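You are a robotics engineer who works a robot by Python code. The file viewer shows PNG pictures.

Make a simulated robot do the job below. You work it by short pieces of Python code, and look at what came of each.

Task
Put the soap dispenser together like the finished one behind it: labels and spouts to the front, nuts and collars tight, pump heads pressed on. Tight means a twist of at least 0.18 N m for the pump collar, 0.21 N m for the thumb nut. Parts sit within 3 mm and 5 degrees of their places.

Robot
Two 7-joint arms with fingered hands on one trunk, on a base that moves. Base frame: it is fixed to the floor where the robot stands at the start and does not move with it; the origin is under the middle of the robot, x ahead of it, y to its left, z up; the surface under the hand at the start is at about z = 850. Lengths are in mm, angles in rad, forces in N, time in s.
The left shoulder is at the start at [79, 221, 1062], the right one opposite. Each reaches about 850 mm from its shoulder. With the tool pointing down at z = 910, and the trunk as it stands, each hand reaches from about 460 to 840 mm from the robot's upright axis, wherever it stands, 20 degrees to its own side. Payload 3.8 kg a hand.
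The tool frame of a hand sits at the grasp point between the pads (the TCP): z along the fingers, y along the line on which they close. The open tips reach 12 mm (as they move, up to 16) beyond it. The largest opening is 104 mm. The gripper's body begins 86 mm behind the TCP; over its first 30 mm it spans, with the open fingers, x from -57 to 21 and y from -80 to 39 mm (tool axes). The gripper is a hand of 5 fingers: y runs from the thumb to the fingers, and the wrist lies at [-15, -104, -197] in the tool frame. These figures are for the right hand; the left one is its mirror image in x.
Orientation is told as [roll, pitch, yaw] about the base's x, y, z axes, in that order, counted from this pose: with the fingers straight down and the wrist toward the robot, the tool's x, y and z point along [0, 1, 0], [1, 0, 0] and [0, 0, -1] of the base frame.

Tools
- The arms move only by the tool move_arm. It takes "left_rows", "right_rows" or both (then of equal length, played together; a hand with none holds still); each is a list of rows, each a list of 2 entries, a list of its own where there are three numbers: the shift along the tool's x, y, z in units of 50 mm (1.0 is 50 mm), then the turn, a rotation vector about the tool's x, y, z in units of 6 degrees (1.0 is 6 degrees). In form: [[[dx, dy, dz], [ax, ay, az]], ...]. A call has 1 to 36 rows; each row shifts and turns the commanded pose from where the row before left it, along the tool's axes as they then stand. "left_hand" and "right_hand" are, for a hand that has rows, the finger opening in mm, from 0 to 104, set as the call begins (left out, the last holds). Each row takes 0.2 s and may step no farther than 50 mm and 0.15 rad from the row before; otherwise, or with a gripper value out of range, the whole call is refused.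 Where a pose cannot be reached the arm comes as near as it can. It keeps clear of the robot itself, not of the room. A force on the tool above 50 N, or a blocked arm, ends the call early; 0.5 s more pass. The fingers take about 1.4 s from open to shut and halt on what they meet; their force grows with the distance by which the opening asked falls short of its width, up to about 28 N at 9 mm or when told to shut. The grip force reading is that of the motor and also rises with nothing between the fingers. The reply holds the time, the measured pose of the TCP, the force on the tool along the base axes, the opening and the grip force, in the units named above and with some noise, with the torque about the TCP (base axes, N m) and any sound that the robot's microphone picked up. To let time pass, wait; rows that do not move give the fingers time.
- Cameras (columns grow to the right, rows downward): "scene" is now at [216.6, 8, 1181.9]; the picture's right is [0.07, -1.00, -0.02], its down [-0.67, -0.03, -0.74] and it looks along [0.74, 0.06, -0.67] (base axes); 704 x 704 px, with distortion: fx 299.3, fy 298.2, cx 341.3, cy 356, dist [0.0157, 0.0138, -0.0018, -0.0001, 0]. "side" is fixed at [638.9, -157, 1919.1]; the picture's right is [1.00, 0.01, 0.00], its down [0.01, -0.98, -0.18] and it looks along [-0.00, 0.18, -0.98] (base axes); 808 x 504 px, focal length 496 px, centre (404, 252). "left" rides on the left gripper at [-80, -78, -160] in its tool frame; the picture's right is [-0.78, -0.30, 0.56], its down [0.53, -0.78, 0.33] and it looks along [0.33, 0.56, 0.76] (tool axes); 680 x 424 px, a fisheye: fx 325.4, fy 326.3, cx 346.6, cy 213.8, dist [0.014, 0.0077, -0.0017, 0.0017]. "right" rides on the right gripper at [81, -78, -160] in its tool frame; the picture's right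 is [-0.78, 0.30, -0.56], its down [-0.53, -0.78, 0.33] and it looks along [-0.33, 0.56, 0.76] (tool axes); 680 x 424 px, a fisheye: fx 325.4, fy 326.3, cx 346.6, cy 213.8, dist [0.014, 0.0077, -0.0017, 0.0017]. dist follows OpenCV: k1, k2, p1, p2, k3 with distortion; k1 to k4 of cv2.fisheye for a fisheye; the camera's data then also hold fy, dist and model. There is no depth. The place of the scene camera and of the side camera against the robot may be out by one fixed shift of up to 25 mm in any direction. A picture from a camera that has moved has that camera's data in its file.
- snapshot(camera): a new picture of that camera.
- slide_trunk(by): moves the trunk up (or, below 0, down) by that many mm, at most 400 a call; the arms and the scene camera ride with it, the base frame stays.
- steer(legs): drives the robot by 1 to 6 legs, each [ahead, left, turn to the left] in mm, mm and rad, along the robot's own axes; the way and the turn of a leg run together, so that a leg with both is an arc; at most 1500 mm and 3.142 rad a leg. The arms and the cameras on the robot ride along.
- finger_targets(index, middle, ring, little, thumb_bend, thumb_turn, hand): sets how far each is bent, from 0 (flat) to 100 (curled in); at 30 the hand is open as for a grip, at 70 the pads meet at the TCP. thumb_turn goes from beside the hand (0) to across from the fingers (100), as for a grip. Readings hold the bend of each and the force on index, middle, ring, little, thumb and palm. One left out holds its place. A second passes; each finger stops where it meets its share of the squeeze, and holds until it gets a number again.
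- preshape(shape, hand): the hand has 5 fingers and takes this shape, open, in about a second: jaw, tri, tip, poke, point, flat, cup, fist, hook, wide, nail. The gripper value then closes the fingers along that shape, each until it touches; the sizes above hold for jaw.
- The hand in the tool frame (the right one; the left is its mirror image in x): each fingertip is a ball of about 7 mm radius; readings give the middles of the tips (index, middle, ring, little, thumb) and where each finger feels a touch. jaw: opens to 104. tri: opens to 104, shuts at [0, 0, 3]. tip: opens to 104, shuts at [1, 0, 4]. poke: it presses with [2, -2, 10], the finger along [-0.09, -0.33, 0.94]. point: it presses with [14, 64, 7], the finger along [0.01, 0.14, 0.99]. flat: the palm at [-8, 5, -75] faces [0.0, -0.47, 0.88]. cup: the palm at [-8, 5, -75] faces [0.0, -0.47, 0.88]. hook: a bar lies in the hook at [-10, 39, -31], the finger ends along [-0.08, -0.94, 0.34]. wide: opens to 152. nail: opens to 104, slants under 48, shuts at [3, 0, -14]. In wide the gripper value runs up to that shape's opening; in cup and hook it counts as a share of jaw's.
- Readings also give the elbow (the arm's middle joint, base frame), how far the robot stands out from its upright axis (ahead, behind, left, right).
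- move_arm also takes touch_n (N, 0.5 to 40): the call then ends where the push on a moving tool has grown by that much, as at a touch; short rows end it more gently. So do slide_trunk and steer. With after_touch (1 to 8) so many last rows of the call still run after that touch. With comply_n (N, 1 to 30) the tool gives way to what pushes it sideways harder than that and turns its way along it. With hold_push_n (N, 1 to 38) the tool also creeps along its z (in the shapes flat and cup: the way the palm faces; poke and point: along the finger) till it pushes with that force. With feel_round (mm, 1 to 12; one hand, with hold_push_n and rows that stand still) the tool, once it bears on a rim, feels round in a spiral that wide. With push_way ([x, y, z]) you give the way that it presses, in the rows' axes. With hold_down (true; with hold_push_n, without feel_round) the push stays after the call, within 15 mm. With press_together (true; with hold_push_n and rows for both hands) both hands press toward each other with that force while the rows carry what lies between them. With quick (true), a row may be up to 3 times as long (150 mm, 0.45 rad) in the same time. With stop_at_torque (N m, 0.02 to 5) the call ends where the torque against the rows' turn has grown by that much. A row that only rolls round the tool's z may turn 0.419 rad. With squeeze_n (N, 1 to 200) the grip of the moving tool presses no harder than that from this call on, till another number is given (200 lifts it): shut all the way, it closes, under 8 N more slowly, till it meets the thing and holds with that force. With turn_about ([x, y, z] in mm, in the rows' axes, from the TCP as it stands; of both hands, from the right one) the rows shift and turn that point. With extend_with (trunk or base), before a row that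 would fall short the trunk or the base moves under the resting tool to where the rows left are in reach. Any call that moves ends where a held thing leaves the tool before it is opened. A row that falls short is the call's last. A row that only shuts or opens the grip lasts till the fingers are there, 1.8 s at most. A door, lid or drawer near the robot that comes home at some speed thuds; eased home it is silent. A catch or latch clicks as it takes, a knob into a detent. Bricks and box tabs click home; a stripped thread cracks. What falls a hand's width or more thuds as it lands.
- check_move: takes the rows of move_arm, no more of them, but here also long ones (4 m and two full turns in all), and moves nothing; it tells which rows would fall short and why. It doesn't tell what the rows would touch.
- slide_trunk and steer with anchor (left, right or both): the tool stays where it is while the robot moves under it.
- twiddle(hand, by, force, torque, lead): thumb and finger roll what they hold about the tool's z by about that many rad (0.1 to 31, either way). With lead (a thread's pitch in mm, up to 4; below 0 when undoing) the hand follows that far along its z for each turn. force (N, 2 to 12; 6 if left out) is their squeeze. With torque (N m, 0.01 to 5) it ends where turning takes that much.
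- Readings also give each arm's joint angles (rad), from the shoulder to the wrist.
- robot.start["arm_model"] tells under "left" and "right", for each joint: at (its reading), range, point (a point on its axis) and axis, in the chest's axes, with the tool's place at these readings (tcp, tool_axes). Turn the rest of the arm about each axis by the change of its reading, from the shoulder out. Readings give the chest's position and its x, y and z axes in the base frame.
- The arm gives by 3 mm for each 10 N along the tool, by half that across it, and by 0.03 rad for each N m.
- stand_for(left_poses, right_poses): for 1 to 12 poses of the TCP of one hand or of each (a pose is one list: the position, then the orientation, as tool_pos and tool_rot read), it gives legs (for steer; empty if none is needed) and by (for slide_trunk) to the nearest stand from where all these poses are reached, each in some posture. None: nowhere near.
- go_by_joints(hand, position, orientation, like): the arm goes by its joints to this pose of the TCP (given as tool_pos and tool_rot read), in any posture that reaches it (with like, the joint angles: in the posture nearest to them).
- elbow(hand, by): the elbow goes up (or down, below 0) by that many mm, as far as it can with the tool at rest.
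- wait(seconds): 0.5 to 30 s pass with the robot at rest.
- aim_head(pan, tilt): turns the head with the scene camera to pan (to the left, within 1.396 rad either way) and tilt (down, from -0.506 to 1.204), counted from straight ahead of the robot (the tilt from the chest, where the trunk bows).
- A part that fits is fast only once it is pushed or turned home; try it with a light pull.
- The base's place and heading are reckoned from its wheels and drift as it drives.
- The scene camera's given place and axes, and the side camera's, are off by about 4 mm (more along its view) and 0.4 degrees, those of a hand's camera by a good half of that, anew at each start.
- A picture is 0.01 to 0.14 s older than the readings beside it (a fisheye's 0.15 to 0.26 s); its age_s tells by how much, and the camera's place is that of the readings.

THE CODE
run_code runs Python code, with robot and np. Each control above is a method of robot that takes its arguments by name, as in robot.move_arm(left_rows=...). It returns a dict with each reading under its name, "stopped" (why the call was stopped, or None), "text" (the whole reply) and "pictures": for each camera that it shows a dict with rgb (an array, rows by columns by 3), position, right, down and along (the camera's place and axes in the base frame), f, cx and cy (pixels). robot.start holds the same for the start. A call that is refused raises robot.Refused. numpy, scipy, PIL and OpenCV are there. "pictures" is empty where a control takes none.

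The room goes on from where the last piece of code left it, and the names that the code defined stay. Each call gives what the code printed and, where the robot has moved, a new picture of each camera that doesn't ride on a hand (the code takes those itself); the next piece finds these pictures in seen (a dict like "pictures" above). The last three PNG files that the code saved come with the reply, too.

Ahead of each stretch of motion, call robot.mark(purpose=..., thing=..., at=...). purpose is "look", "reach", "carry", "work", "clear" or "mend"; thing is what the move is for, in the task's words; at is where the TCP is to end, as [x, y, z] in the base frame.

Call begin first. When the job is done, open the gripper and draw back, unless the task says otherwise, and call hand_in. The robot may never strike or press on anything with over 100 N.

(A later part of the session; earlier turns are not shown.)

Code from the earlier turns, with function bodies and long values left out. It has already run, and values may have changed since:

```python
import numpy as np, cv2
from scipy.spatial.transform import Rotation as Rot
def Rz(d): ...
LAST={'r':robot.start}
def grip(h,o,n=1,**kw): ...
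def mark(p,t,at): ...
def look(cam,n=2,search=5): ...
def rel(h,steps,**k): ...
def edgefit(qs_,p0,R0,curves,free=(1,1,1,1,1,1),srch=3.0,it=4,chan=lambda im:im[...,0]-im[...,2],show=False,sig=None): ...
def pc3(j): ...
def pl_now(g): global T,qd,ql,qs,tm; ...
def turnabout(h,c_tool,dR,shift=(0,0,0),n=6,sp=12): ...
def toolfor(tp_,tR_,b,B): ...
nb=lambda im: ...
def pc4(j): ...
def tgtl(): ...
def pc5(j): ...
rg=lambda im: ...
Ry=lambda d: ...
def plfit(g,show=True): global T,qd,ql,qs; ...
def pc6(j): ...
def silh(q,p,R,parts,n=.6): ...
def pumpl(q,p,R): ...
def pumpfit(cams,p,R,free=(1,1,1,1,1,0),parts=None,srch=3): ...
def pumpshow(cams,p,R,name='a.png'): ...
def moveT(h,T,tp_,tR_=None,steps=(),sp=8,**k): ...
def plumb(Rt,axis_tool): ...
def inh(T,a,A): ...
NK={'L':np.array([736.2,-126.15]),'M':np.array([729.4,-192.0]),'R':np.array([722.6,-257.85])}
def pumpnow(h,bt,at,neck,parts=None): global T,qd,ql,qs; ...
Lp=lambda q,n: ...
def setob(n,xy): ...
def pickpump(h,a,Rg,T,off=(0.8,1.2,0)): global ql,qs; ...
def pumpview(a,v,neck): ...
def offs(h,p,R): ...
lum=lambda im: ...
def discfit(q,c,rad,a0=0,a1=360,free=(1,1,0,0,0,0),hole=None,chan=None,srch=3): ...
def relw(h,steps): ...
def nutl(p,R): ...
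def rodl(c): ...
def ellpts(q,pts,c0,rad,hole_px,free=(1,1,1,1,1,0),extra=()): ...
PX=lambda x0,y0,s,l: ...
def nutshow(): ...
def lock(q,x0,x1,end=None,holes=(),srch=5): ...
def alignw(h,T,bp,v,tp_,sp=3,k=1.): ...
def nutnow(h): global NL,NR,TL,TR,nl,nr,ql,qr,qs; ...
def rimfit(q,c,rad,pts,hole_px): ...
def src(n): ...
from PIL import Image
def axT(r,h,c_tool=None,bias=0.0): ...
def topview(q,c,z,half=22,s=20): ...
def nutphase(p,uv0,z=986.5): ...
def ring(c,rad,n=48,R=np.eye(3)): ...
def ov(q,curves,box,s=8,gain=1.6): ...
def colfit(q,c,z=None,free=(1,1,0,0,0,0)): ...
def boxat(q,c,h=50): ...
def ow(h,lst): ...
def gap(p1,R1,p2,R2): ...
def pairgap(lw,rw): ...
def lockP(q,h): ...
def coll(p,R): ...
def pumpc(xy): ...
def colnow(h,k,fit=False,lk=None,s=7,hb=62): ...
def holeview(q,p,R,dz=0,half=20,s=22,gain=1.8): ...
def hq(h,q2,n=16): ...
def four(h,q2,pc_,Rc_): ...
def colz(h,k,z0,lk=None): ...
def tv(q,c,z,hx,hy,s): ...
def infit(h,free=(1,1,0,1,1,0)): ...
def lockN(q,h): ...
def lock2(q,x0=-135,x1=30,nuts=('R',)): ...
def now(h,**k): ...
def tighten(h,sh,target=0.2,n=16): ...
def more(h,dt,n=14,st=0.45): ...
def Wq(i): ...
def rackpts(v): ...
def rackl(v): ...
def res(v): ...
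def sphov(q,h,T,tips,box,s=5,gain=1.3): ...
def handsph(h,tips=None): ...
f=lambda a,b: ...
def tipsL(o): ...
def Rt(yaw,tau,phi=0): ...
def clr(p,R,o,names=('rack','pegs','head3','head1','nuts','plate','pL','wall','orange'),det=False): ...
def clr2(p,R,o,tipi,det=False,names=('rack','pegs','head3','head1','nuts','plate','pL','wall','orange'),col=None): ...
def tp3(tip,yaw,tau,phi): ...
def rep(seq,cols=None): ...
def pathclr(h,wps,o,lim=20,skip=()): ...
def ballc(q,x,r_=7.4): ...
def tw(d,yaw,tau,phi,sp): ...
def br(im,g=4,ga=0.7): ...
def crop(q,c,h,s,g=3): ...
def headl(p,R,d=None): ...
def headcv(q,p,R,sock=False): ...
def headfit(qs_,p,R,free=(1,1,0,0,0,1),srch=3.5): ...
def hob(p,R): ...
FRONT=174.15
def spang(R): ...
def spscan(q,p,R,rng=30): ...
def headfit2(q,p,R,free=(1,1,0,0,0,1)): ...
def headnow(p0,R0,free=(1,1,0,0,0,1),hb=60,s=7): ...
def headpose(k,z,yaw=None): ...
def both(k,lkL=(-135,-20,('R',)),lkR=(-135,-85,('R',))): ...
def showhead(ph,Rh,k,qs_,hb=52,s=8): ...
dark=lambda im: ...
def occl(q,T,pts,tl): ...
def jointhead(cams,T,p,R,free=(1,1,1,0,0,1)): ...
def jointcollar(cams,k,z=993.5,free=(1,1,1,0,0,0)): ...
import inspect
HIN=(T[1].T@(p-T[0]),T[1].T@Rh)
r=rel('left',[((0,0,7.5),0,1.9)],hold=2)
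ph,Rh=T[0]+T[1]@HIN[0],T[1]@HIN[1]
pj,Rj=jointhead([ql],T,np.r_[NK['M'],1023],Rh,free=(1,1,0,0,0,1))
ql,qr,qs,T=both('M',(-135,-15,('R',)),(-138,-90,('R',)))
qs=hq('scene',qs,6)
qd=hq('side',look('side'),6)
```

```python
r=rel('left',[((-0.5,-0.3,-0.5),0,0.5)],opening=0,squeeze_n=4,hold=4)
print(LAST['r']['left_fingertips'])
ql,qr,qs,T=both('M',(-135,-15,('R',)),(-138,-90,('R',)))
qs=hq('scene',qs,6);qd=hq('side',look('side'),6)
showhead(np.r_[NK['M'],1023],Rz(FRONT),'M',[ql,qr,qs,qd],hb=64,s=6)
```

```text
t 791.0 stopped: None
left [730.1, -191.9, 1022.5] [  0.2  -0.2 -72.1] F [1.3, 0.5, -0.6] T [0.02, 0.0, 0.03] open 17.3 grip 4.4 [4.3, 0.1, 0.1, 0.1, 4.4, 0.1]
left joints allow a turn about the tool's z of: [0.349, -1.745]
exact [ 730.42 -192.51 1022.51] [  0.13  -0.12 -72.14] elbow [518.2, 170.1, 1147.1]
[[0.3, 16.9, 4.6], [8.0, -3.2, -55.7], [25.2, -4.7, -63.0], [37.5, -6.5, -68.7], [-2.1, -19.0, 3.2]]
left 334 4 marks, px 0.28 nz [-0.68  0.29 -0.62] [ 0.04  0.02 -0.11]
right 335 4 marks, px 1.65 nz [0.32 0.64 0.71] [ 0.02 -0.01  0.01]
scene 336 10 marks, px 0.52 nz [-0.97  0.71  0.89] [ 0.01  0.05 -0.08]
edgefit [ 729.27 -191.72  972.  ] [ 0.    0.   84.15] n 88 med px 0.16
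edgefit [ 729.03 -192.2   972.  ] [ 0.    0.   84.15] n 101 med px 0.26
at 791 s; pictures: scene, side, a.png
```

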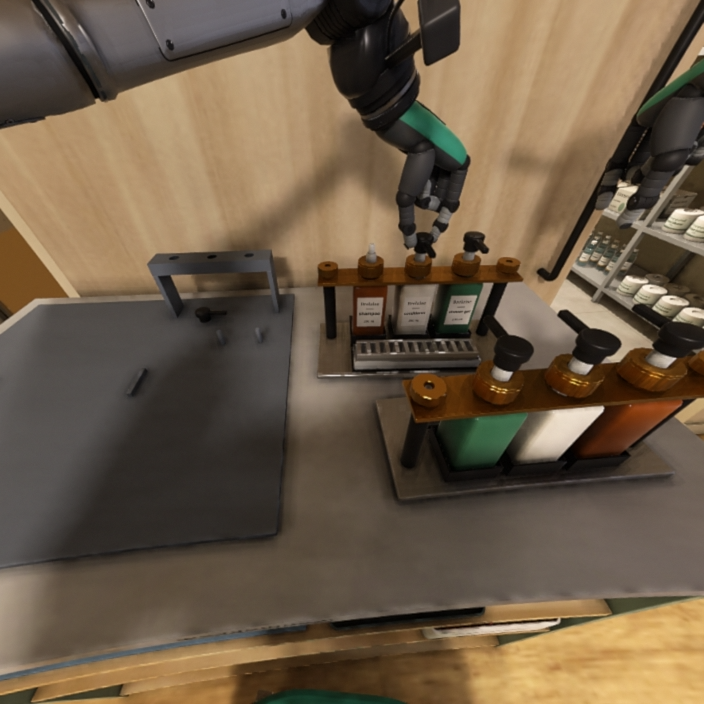

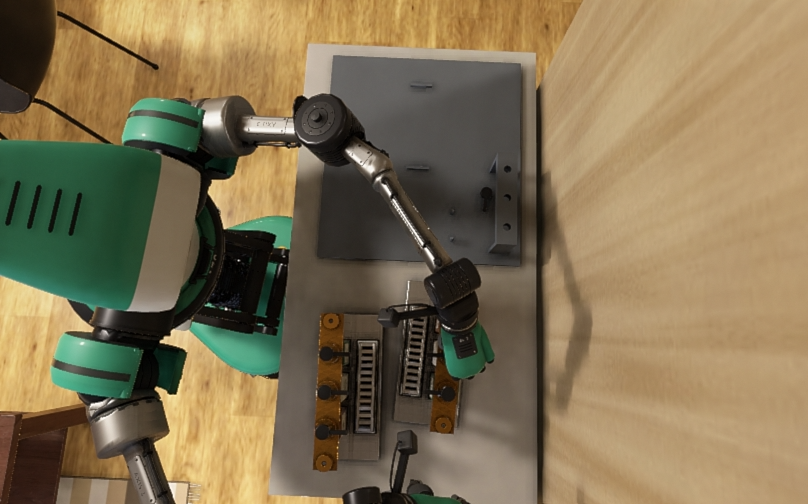

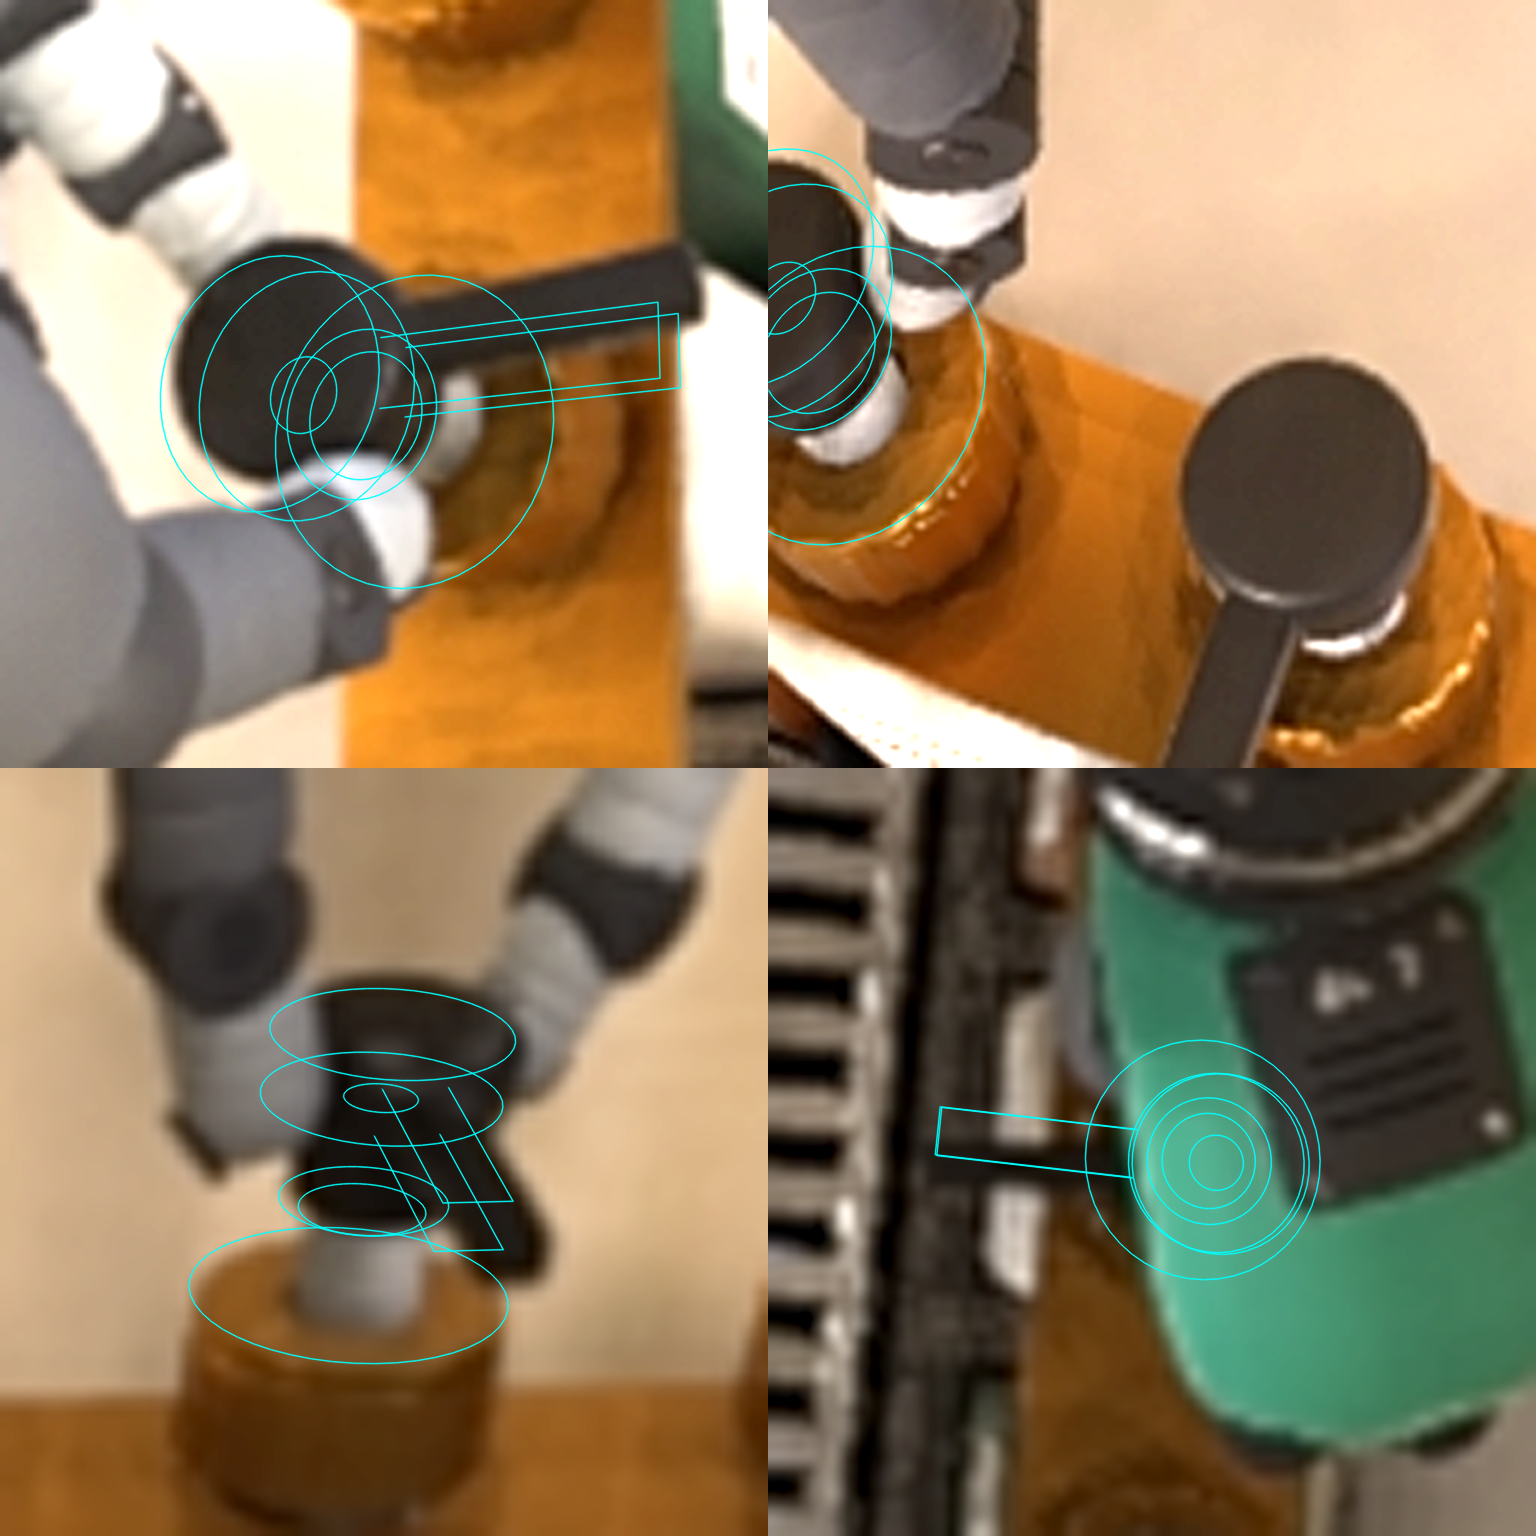

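```python
r=rel('left',[((0.4,0.6,0),-7,3)],w=0.03,hold=1)
print(LAST['r']['left_fingertips'])
ql,qr,qs,T=both('M',(-135,-15,('R',)),(-138,-90,('R',)))
qs=hq('scene',qs,6);qd=hq('side',look('side'),6)
showhead(np.r_[NK['M'],1023],Rz(FRONT),'M',[ql,qr,qs,qd],hb=64,s=6)
```

```text
t 793.0 stopped: None
left [730.0, -191.5, 1022.2] [  0.1  -0.2 -79.1] F [0.8, -1.8, -0.6] T [-0.02, -0.03, -0.01] open 18.9 grip 3.8 [5.2, 0.0, 0.1, 0.0, 3.3, 0.0]
left joints allow a turn about the tool's z of: [0.349, -1.92]
exact [ 730.38 -191.77 1022.4 ] [  0.04  -0.18 -79.16] elbow [521.6, 160.0, 1139.2]
[[0.3, 16.9, 4.6], [8.4, -3.9, -56.4], [25.2, -4.7, -63.0], [36.2, -6.6, -68.0], [0.1, -18.9, 2.7]]
left 338 4 marks, px 1.16 nz [-0.88 -0.32 -1.15] [0.04 0.03 0.06]
right 339 4 marks, px 1.89 nz [0.36 0.58 0.68] [ 0.02 -0.02  0.01]
scene 340 10 marks, px 0.42 nz [-0.41  0.27  0.32] [ 0.05  0.02 -0.05]
edgefit [ 729.73 -190.57  972.  ] [ 0.    0.   84.15] n 82 med px 0.13
edgefit [ 729.15 -192.27  972.  ] [ 0.    0.   84.15] n 98 med px 0.28
at 793 s; pictures: scene, side, a.png
```

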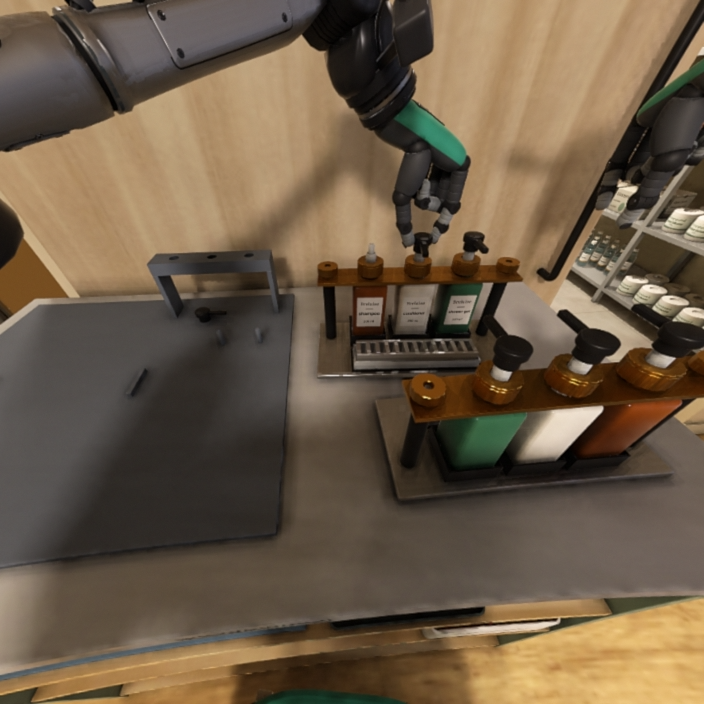

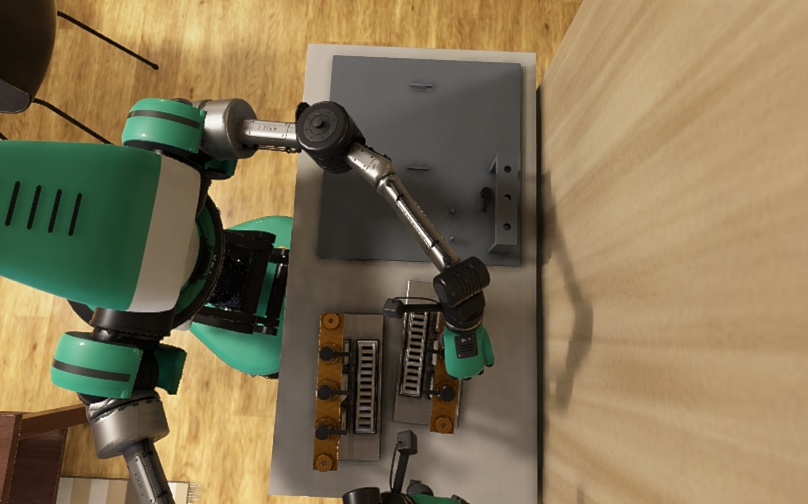

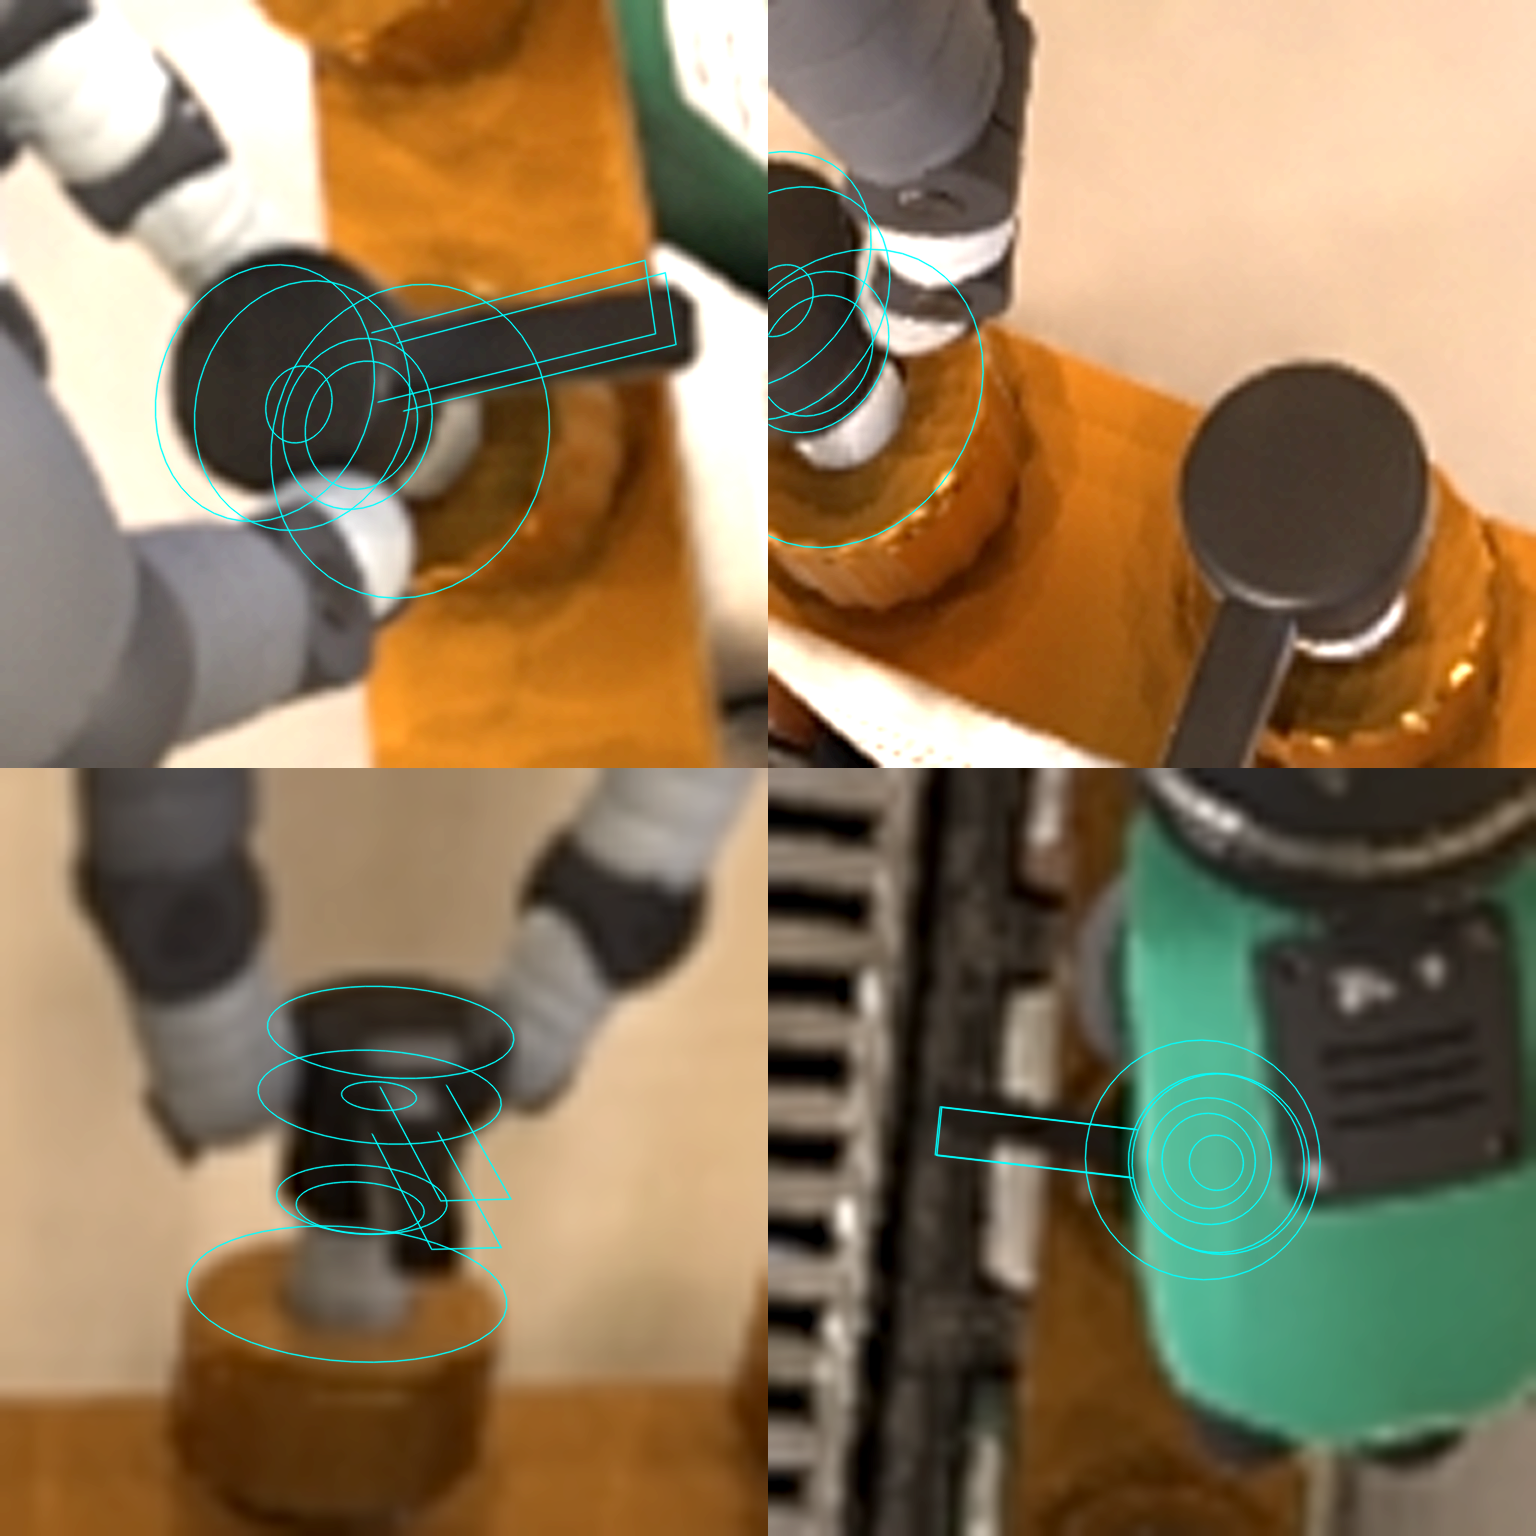

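```python
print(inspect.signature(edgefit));
def fullfit(cams,p,R,T=None,free=(1,1,1,1,1,1),srch=3):
    tl=np.array(LAST['r']['left_fingertips']);cv=[]
    for q in cams:
        o=[]
        for c in headcv(q,p,R):
            k=occl(q,T,c@R.T+p,tl) if T is not None else np.ones(len(c),bool);idx=np.where(k)[0]
            for g in np.split(idx,np.where(np.diff(idx)>1)[0]+1):
                if len(g)>3: o.append(c[g])
        cv.append(o)
    return edgefit(cams,p,R,lambda j:cv[j],free=free,chan=dark,srch=srch,it=6)
Rg=Rz(170.5)@Rot.from_euler('y',4.5,degrees=True).as_matrix();pg=np.r_[NK['M'],1023.8]+[-1.3,-0.8,0]
showhead(pg,Rg,'M',[ql,qr,qs,qd],hb=64,s=6)
```

```text
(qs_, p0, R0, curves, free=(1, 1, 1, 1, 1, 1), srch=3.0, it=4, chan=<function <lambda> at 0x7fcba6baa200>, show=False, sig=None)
at 793 s; pictures: a.png
```

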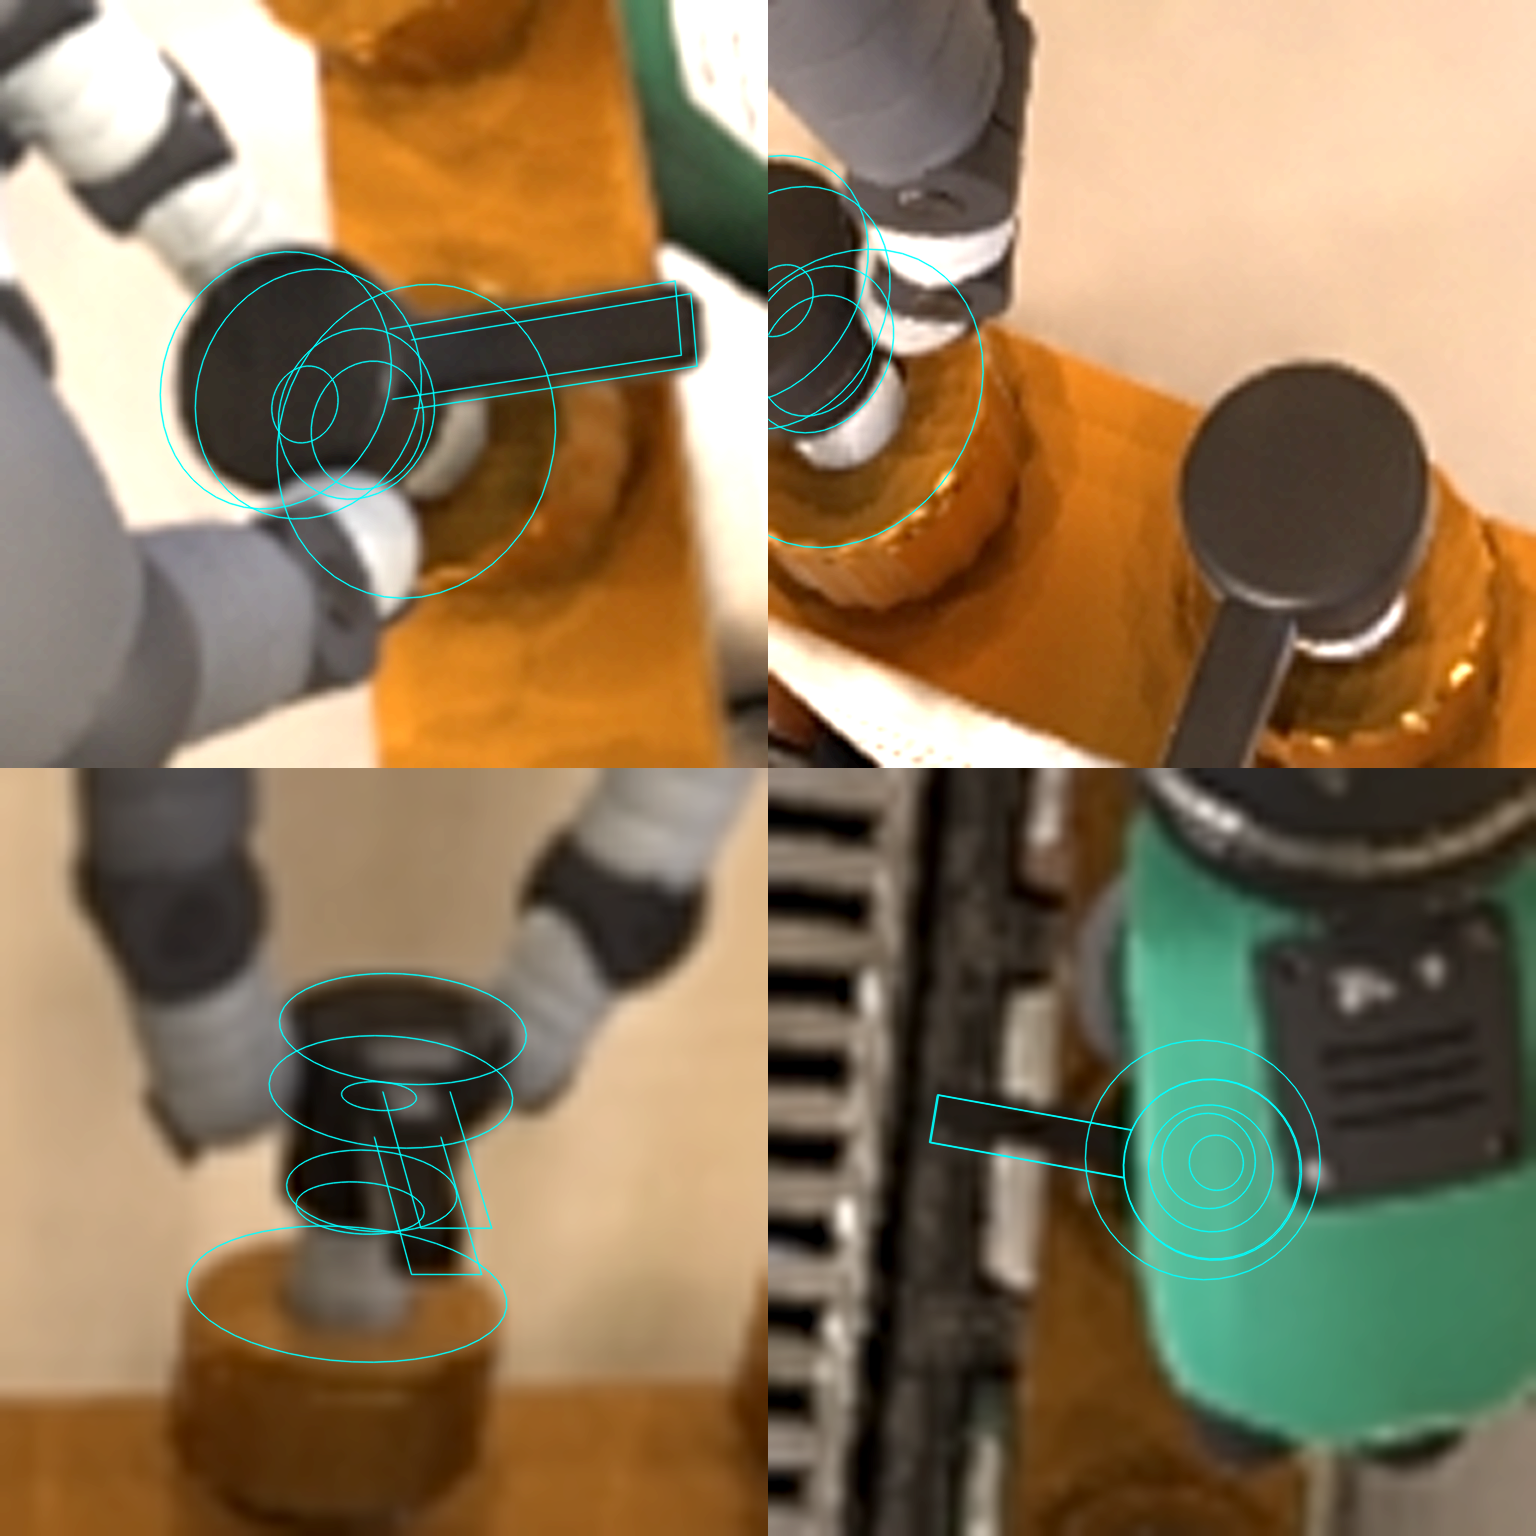

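```python
r=rel('left',[((0,0,0),4,3)],w=0.02,hold=1)
print(LAST['r']['left_fingertips'])
ql,qr,qs,T=both('M',(-135,-15,('R',)),(-138,-90,('R',)))
qs=hq('scene',qs,6);qd=hq('side',look('side'),6)
Rg=Rz(FRONT)@Rot.from_euler('y',4.5,degrees=True).as_matrix()
showhead(pg,Rg,'M',[ql,qr,qs,qd],hb=64,s=6)
```

```text
t 794.5 stopped: None
left [729.3, -191.9, 1022.4] [  0.1  -0.1 -75.3] F [-0.1, -0.7, -1.7] T [0.02, -0.01, 0.01] open 17.4 grip 3.8 [4.4, 0.0, 0.0, 0.0, 4.3, 0.0]
left joints allow a turn about the tool's z of: [0.349, -1.92]
exact [ 730.26 -191.6  1021.59] [  0.03  -0.09 -75.41] elbow [518.1, 168.9, 1143.2]
[[0.3, 16.9, 4.6], [8.4, -3.9, -56.4], [25.2, -4.7, -63.0], [36.2, -6.6, -68.0], [0.1, -18.9, 2.7]]
left 342 4 marks, px 0.19 nz [-1.09 -0.58  0.84] [-0.05  0.04 -0.07]
right 343 4 marks, px 1.66 nz [0.25 0.78 0.81] [ 0.03 -0.01  0.01]
scene 344 10 marks, px 0.43 nz [-0.32  0.32  0.13] [ 0.03  0.01 -0.06]
edgefit [ 729.31 -191.2   972.  ] [ 0.    0.   84.15] n 88 med px 0.21
edgefit [ 729.25 -191.68  972.  ] [ 0.    0.   84.15] n 96 med px 0.25
at 794 s; pictures: scene, side, a.png
```

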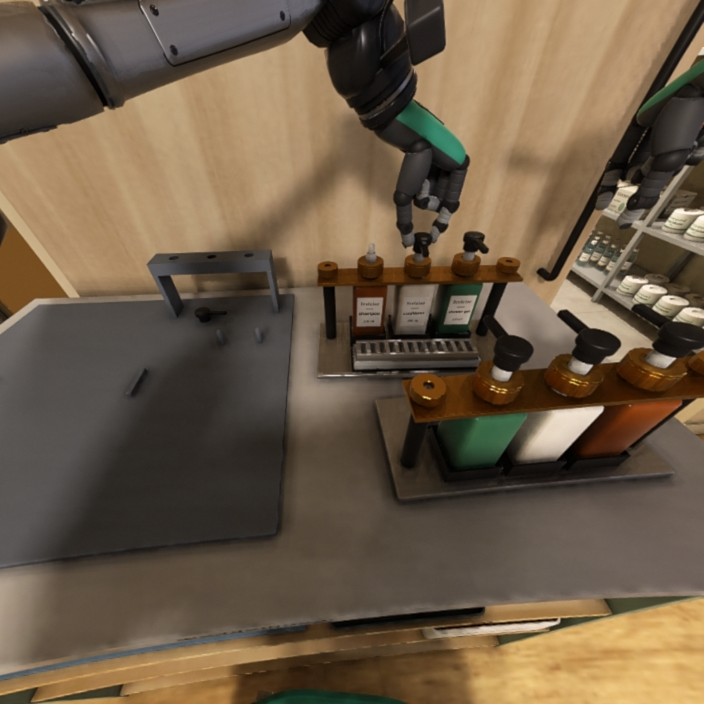

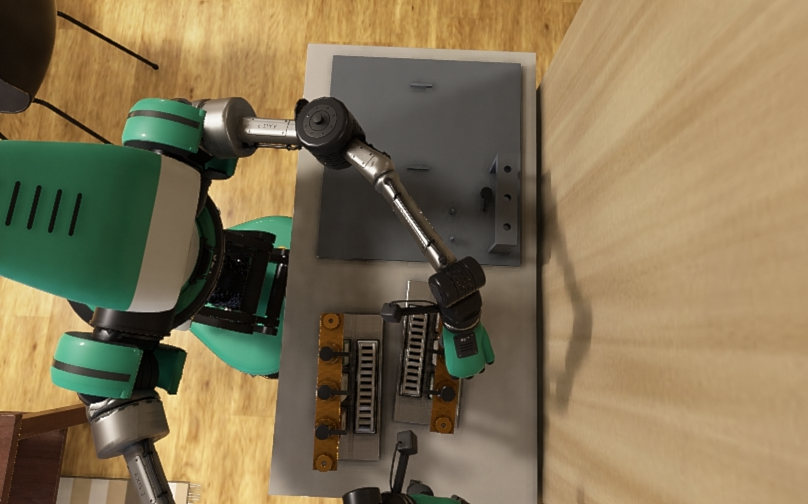

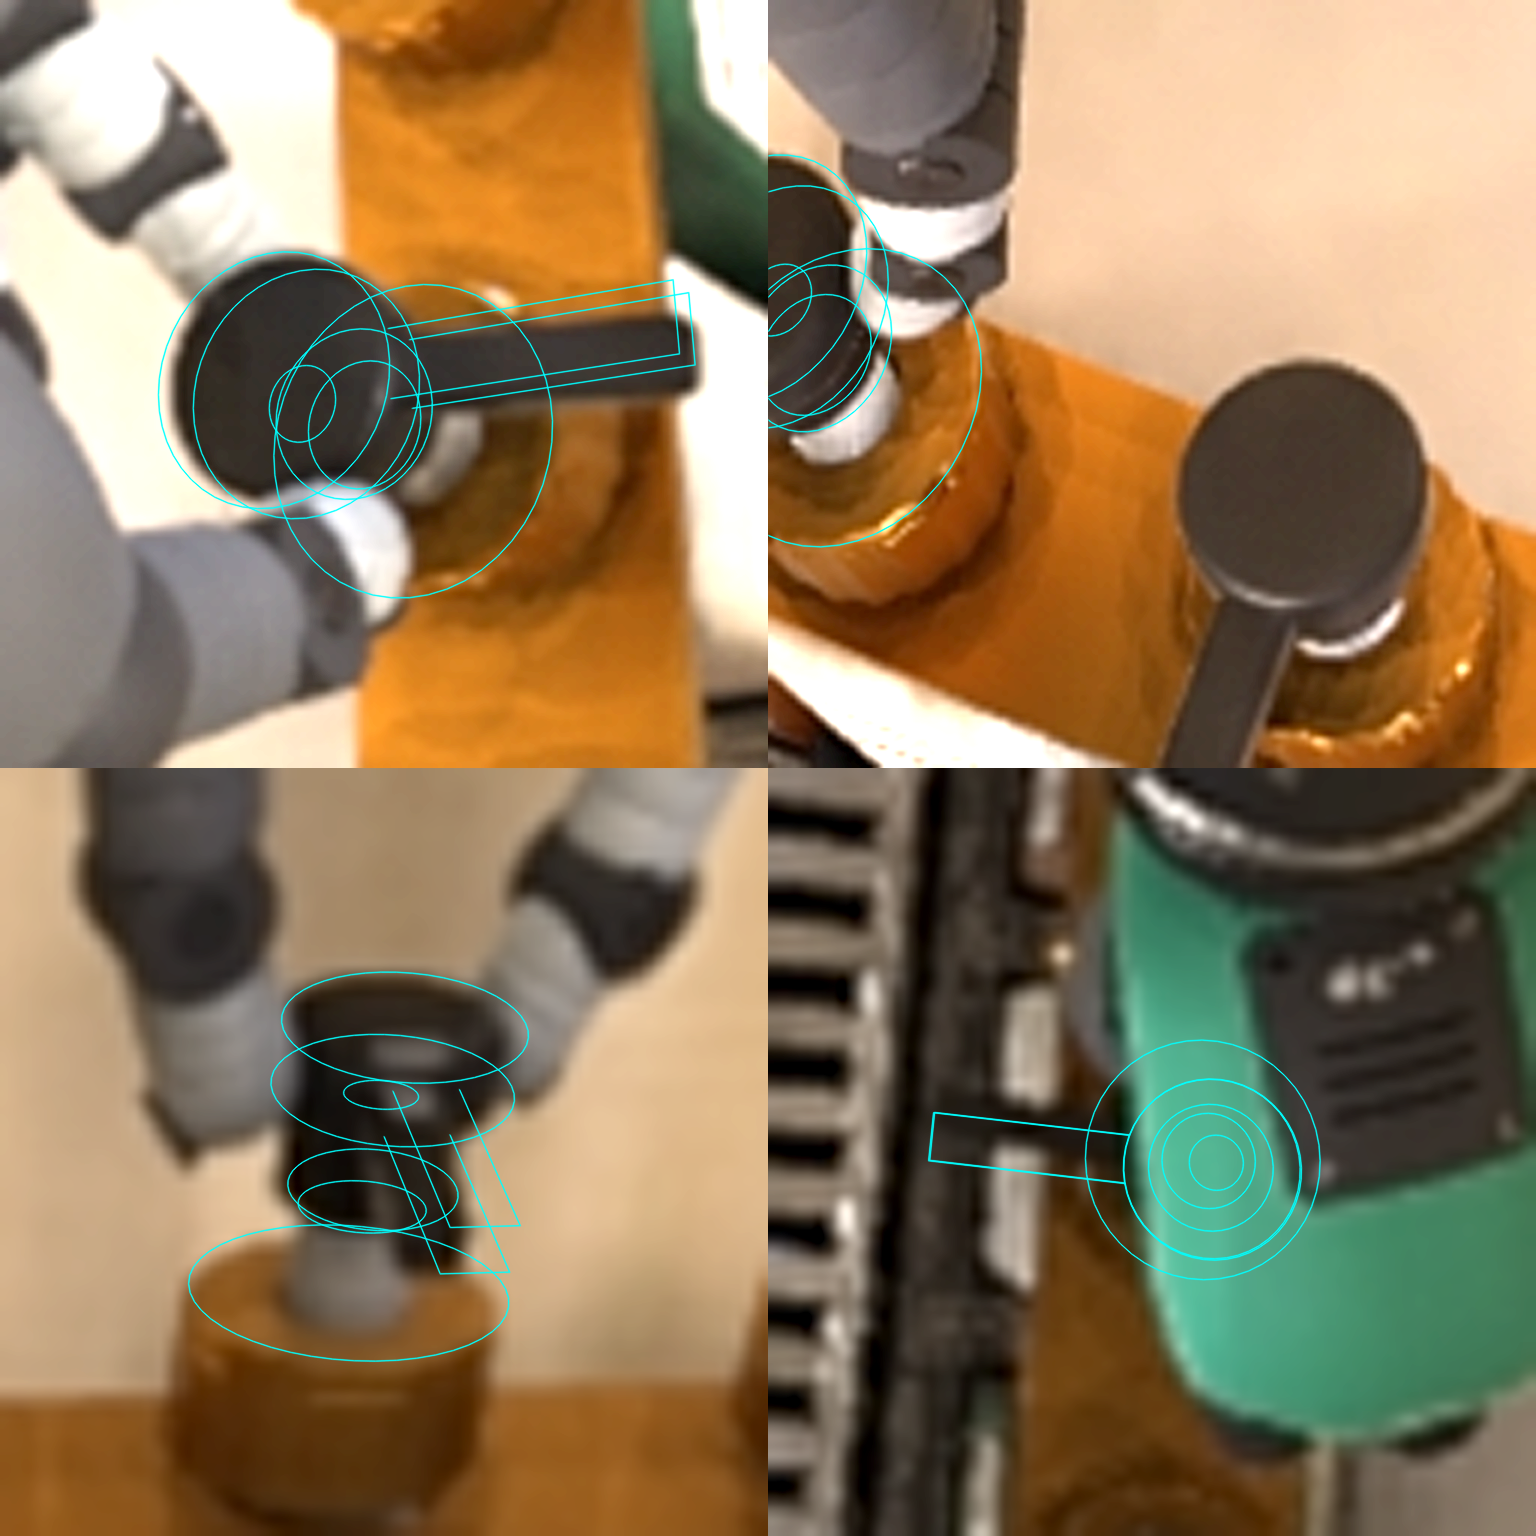

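```python
r=grip('left',38,n=2)
print(LAST['r']['left_fingertips'])
ql,qr,qs,T=both('M',(-135,-15,('R',)),(-138,-90,('R',)))
qs=hq('scene',qs,6);qd=hq('side',look('side'),6)
showhead(np.r_[NK['M'],1023],Rz(FRONT),'M',[ql,qr,qs,qd],hb=64,s=6)
```

```text
t 796.4 stopped: None
left [728.9, -191.9, 1022.8] [  0.1  -0.1 -75.3] F [-0.3, 0.8, -0.7] T [0.01, 0.01, -0.02] open 39.5 grip 0.1 [0.0, 0.1, 0.0, 0.0, 0.0, 0.1]
left joints allow a turn about the tool's z of: [0.349, -1.92]
[[0.4, 25.9, 4.5], [9.0, -4.3, -48.1], [25.0, -7.1, -56.3], [35.2, -8.3, -61.9], [-0.1, -27.8, 2.8]]
left 346 4 marks, px 0.62 nz [-1.84 -0.45  1.71] [-0.06  0.08 -0.01]
right 347 4 marks, px 1.91 nz [0.38 0.46 0.68] [ 0.01 -0.02  0.01]
scene 348 10 marks, px 0.44 nz [-0.46  0.2   0.14] [ 0.03  0.01 -0.05]
edgefit [ 729.01 -191.83  972.  ] [ 0.    0.   84.15] n 91 med px 0.2
edgefit [ 729.19 -192.2   972.  ] [ 0.    0.   84.15] n 98 med px 0.25
at 796 s; pictures: scene, side, a.png
```

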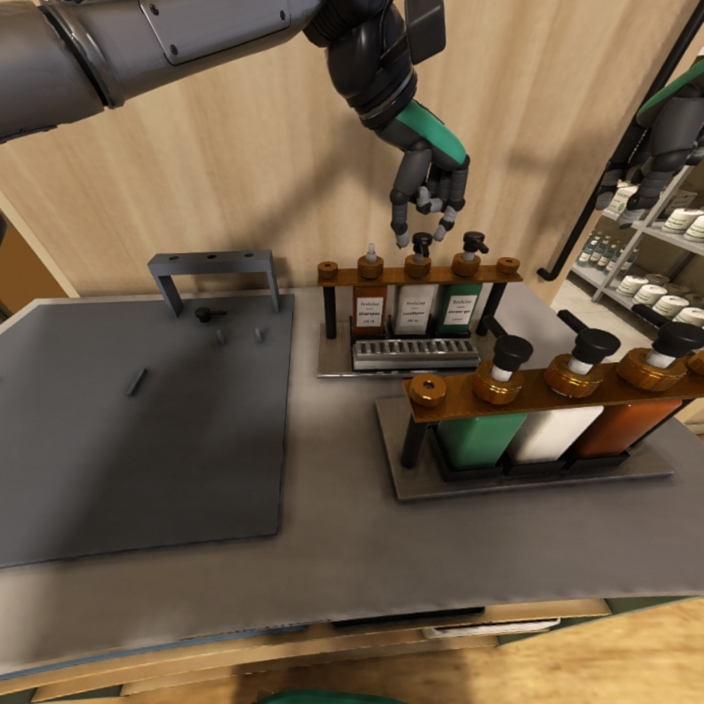

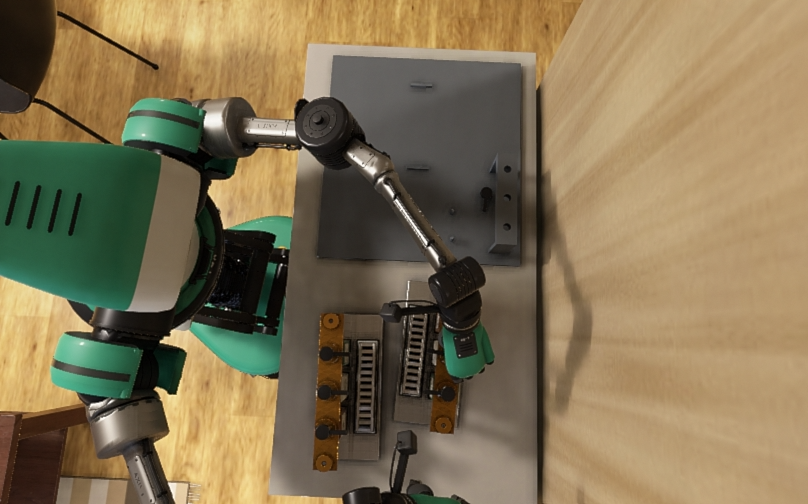

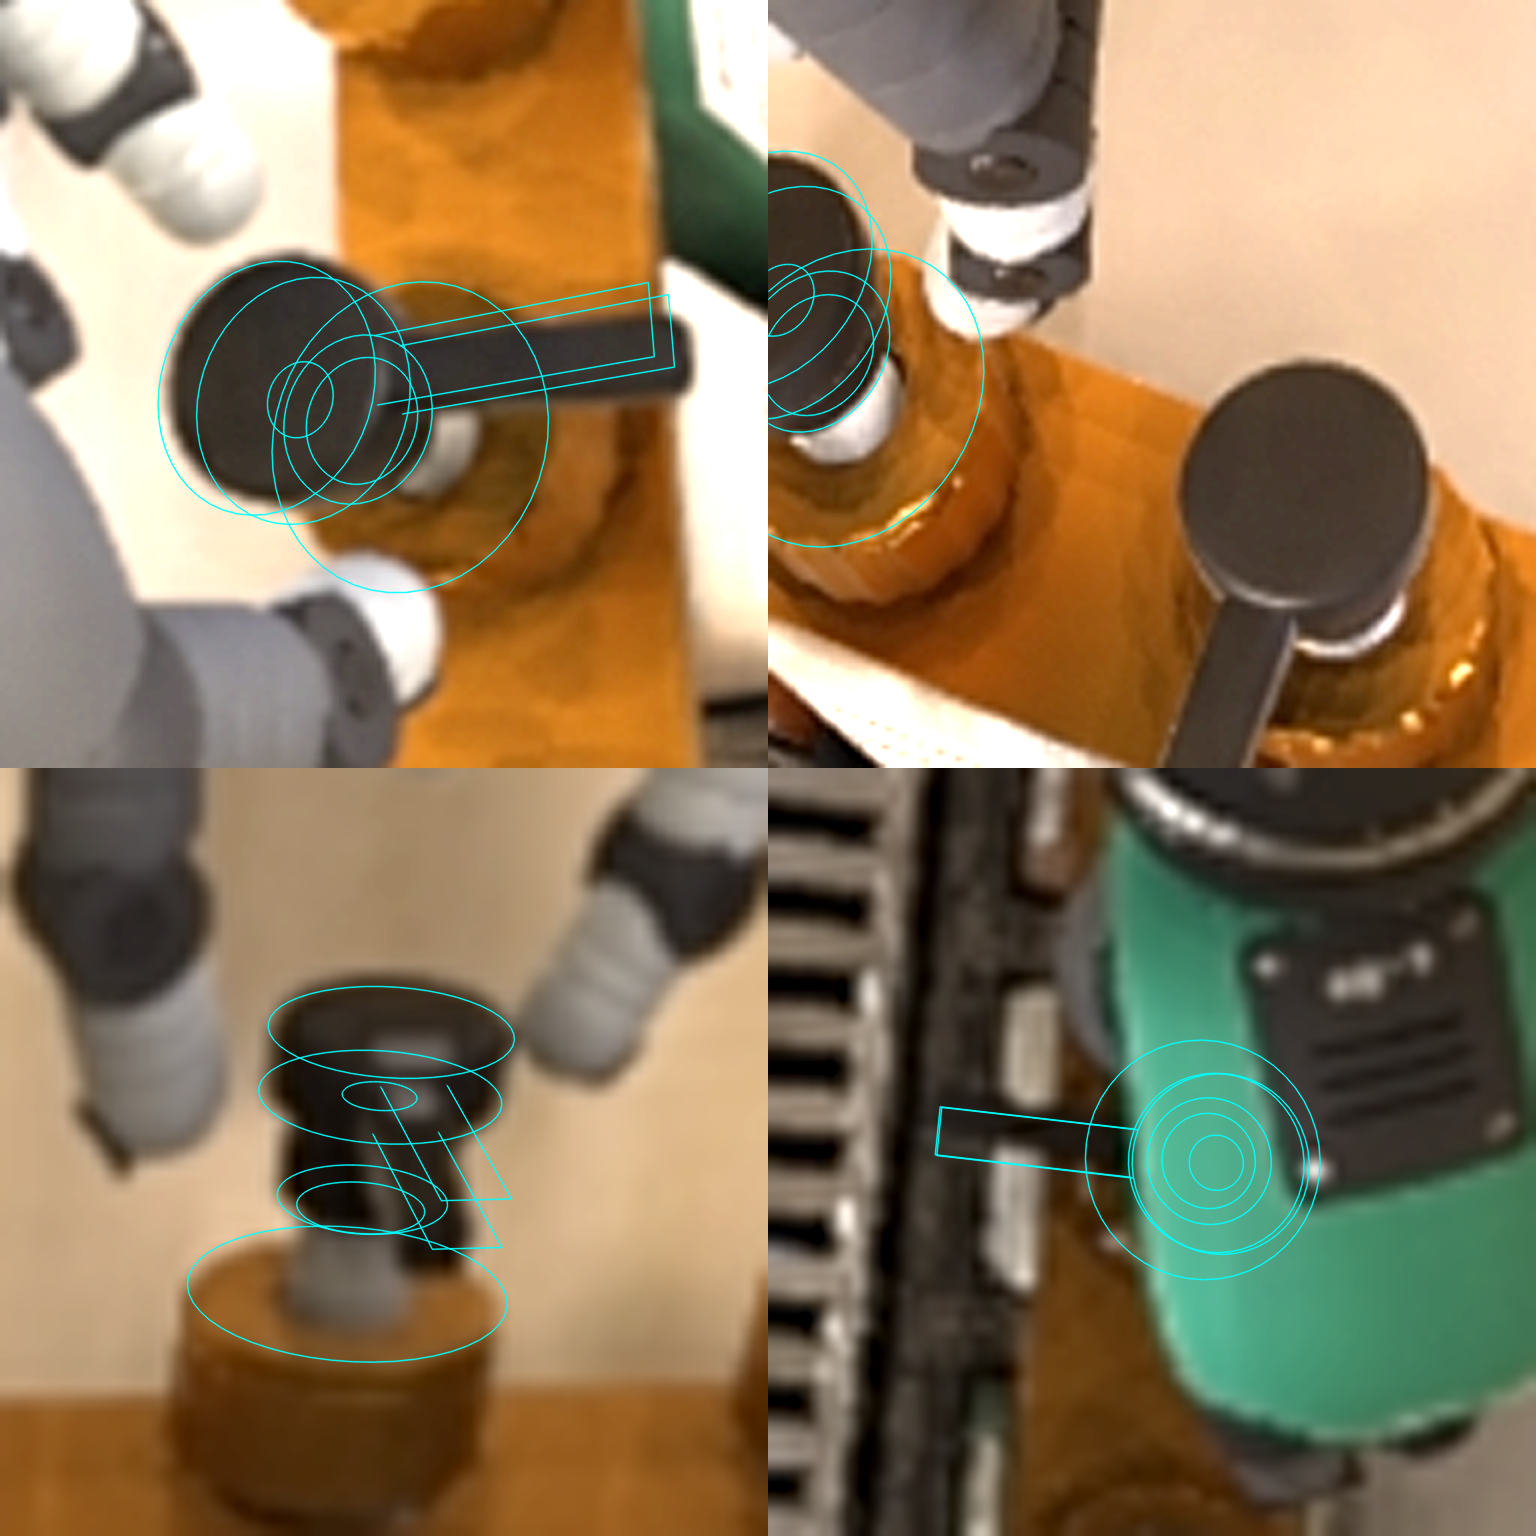

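```python
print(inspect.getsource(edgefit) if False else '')
def two(pM,RM,pR,RR,name='a.png'):
    ims=[]
    cv=headl(pM,RM)+headl(pR,RR)
    c=np.r_[(NK['M']+NK['R'])/2+[-12,0],1015]
    b=boxat(qs,c,44);a=ov(qs,cv,b,20,1.6);a2=ov(qs,[],b,20,1.6)
    Image.fromarray(np.vstack([a[400:1300],a2[400:1300]])).save(name)
two(pg,Rz(170)@Rot.from_euler('y',4.5,degrees=True).as_matrix(),np.r_[NK['R'],1023.3],Rz(FRONT))
cv=headl(pg,Rz(170)@Rot.from_euler('y',4.5,degrees=True).as_matrix())+headl(np.r_[NK['R'],1023.3],Rz(FRONT))
b=boxat(ql,np.r_[(NK['M']+NK['R'])/2+[-12,0],1015],85)
Image.fromarray(ov(ql,cv,b,9,3)).save('b.png')
```

```text
at 796 s; pictures: a.png, b.png
```

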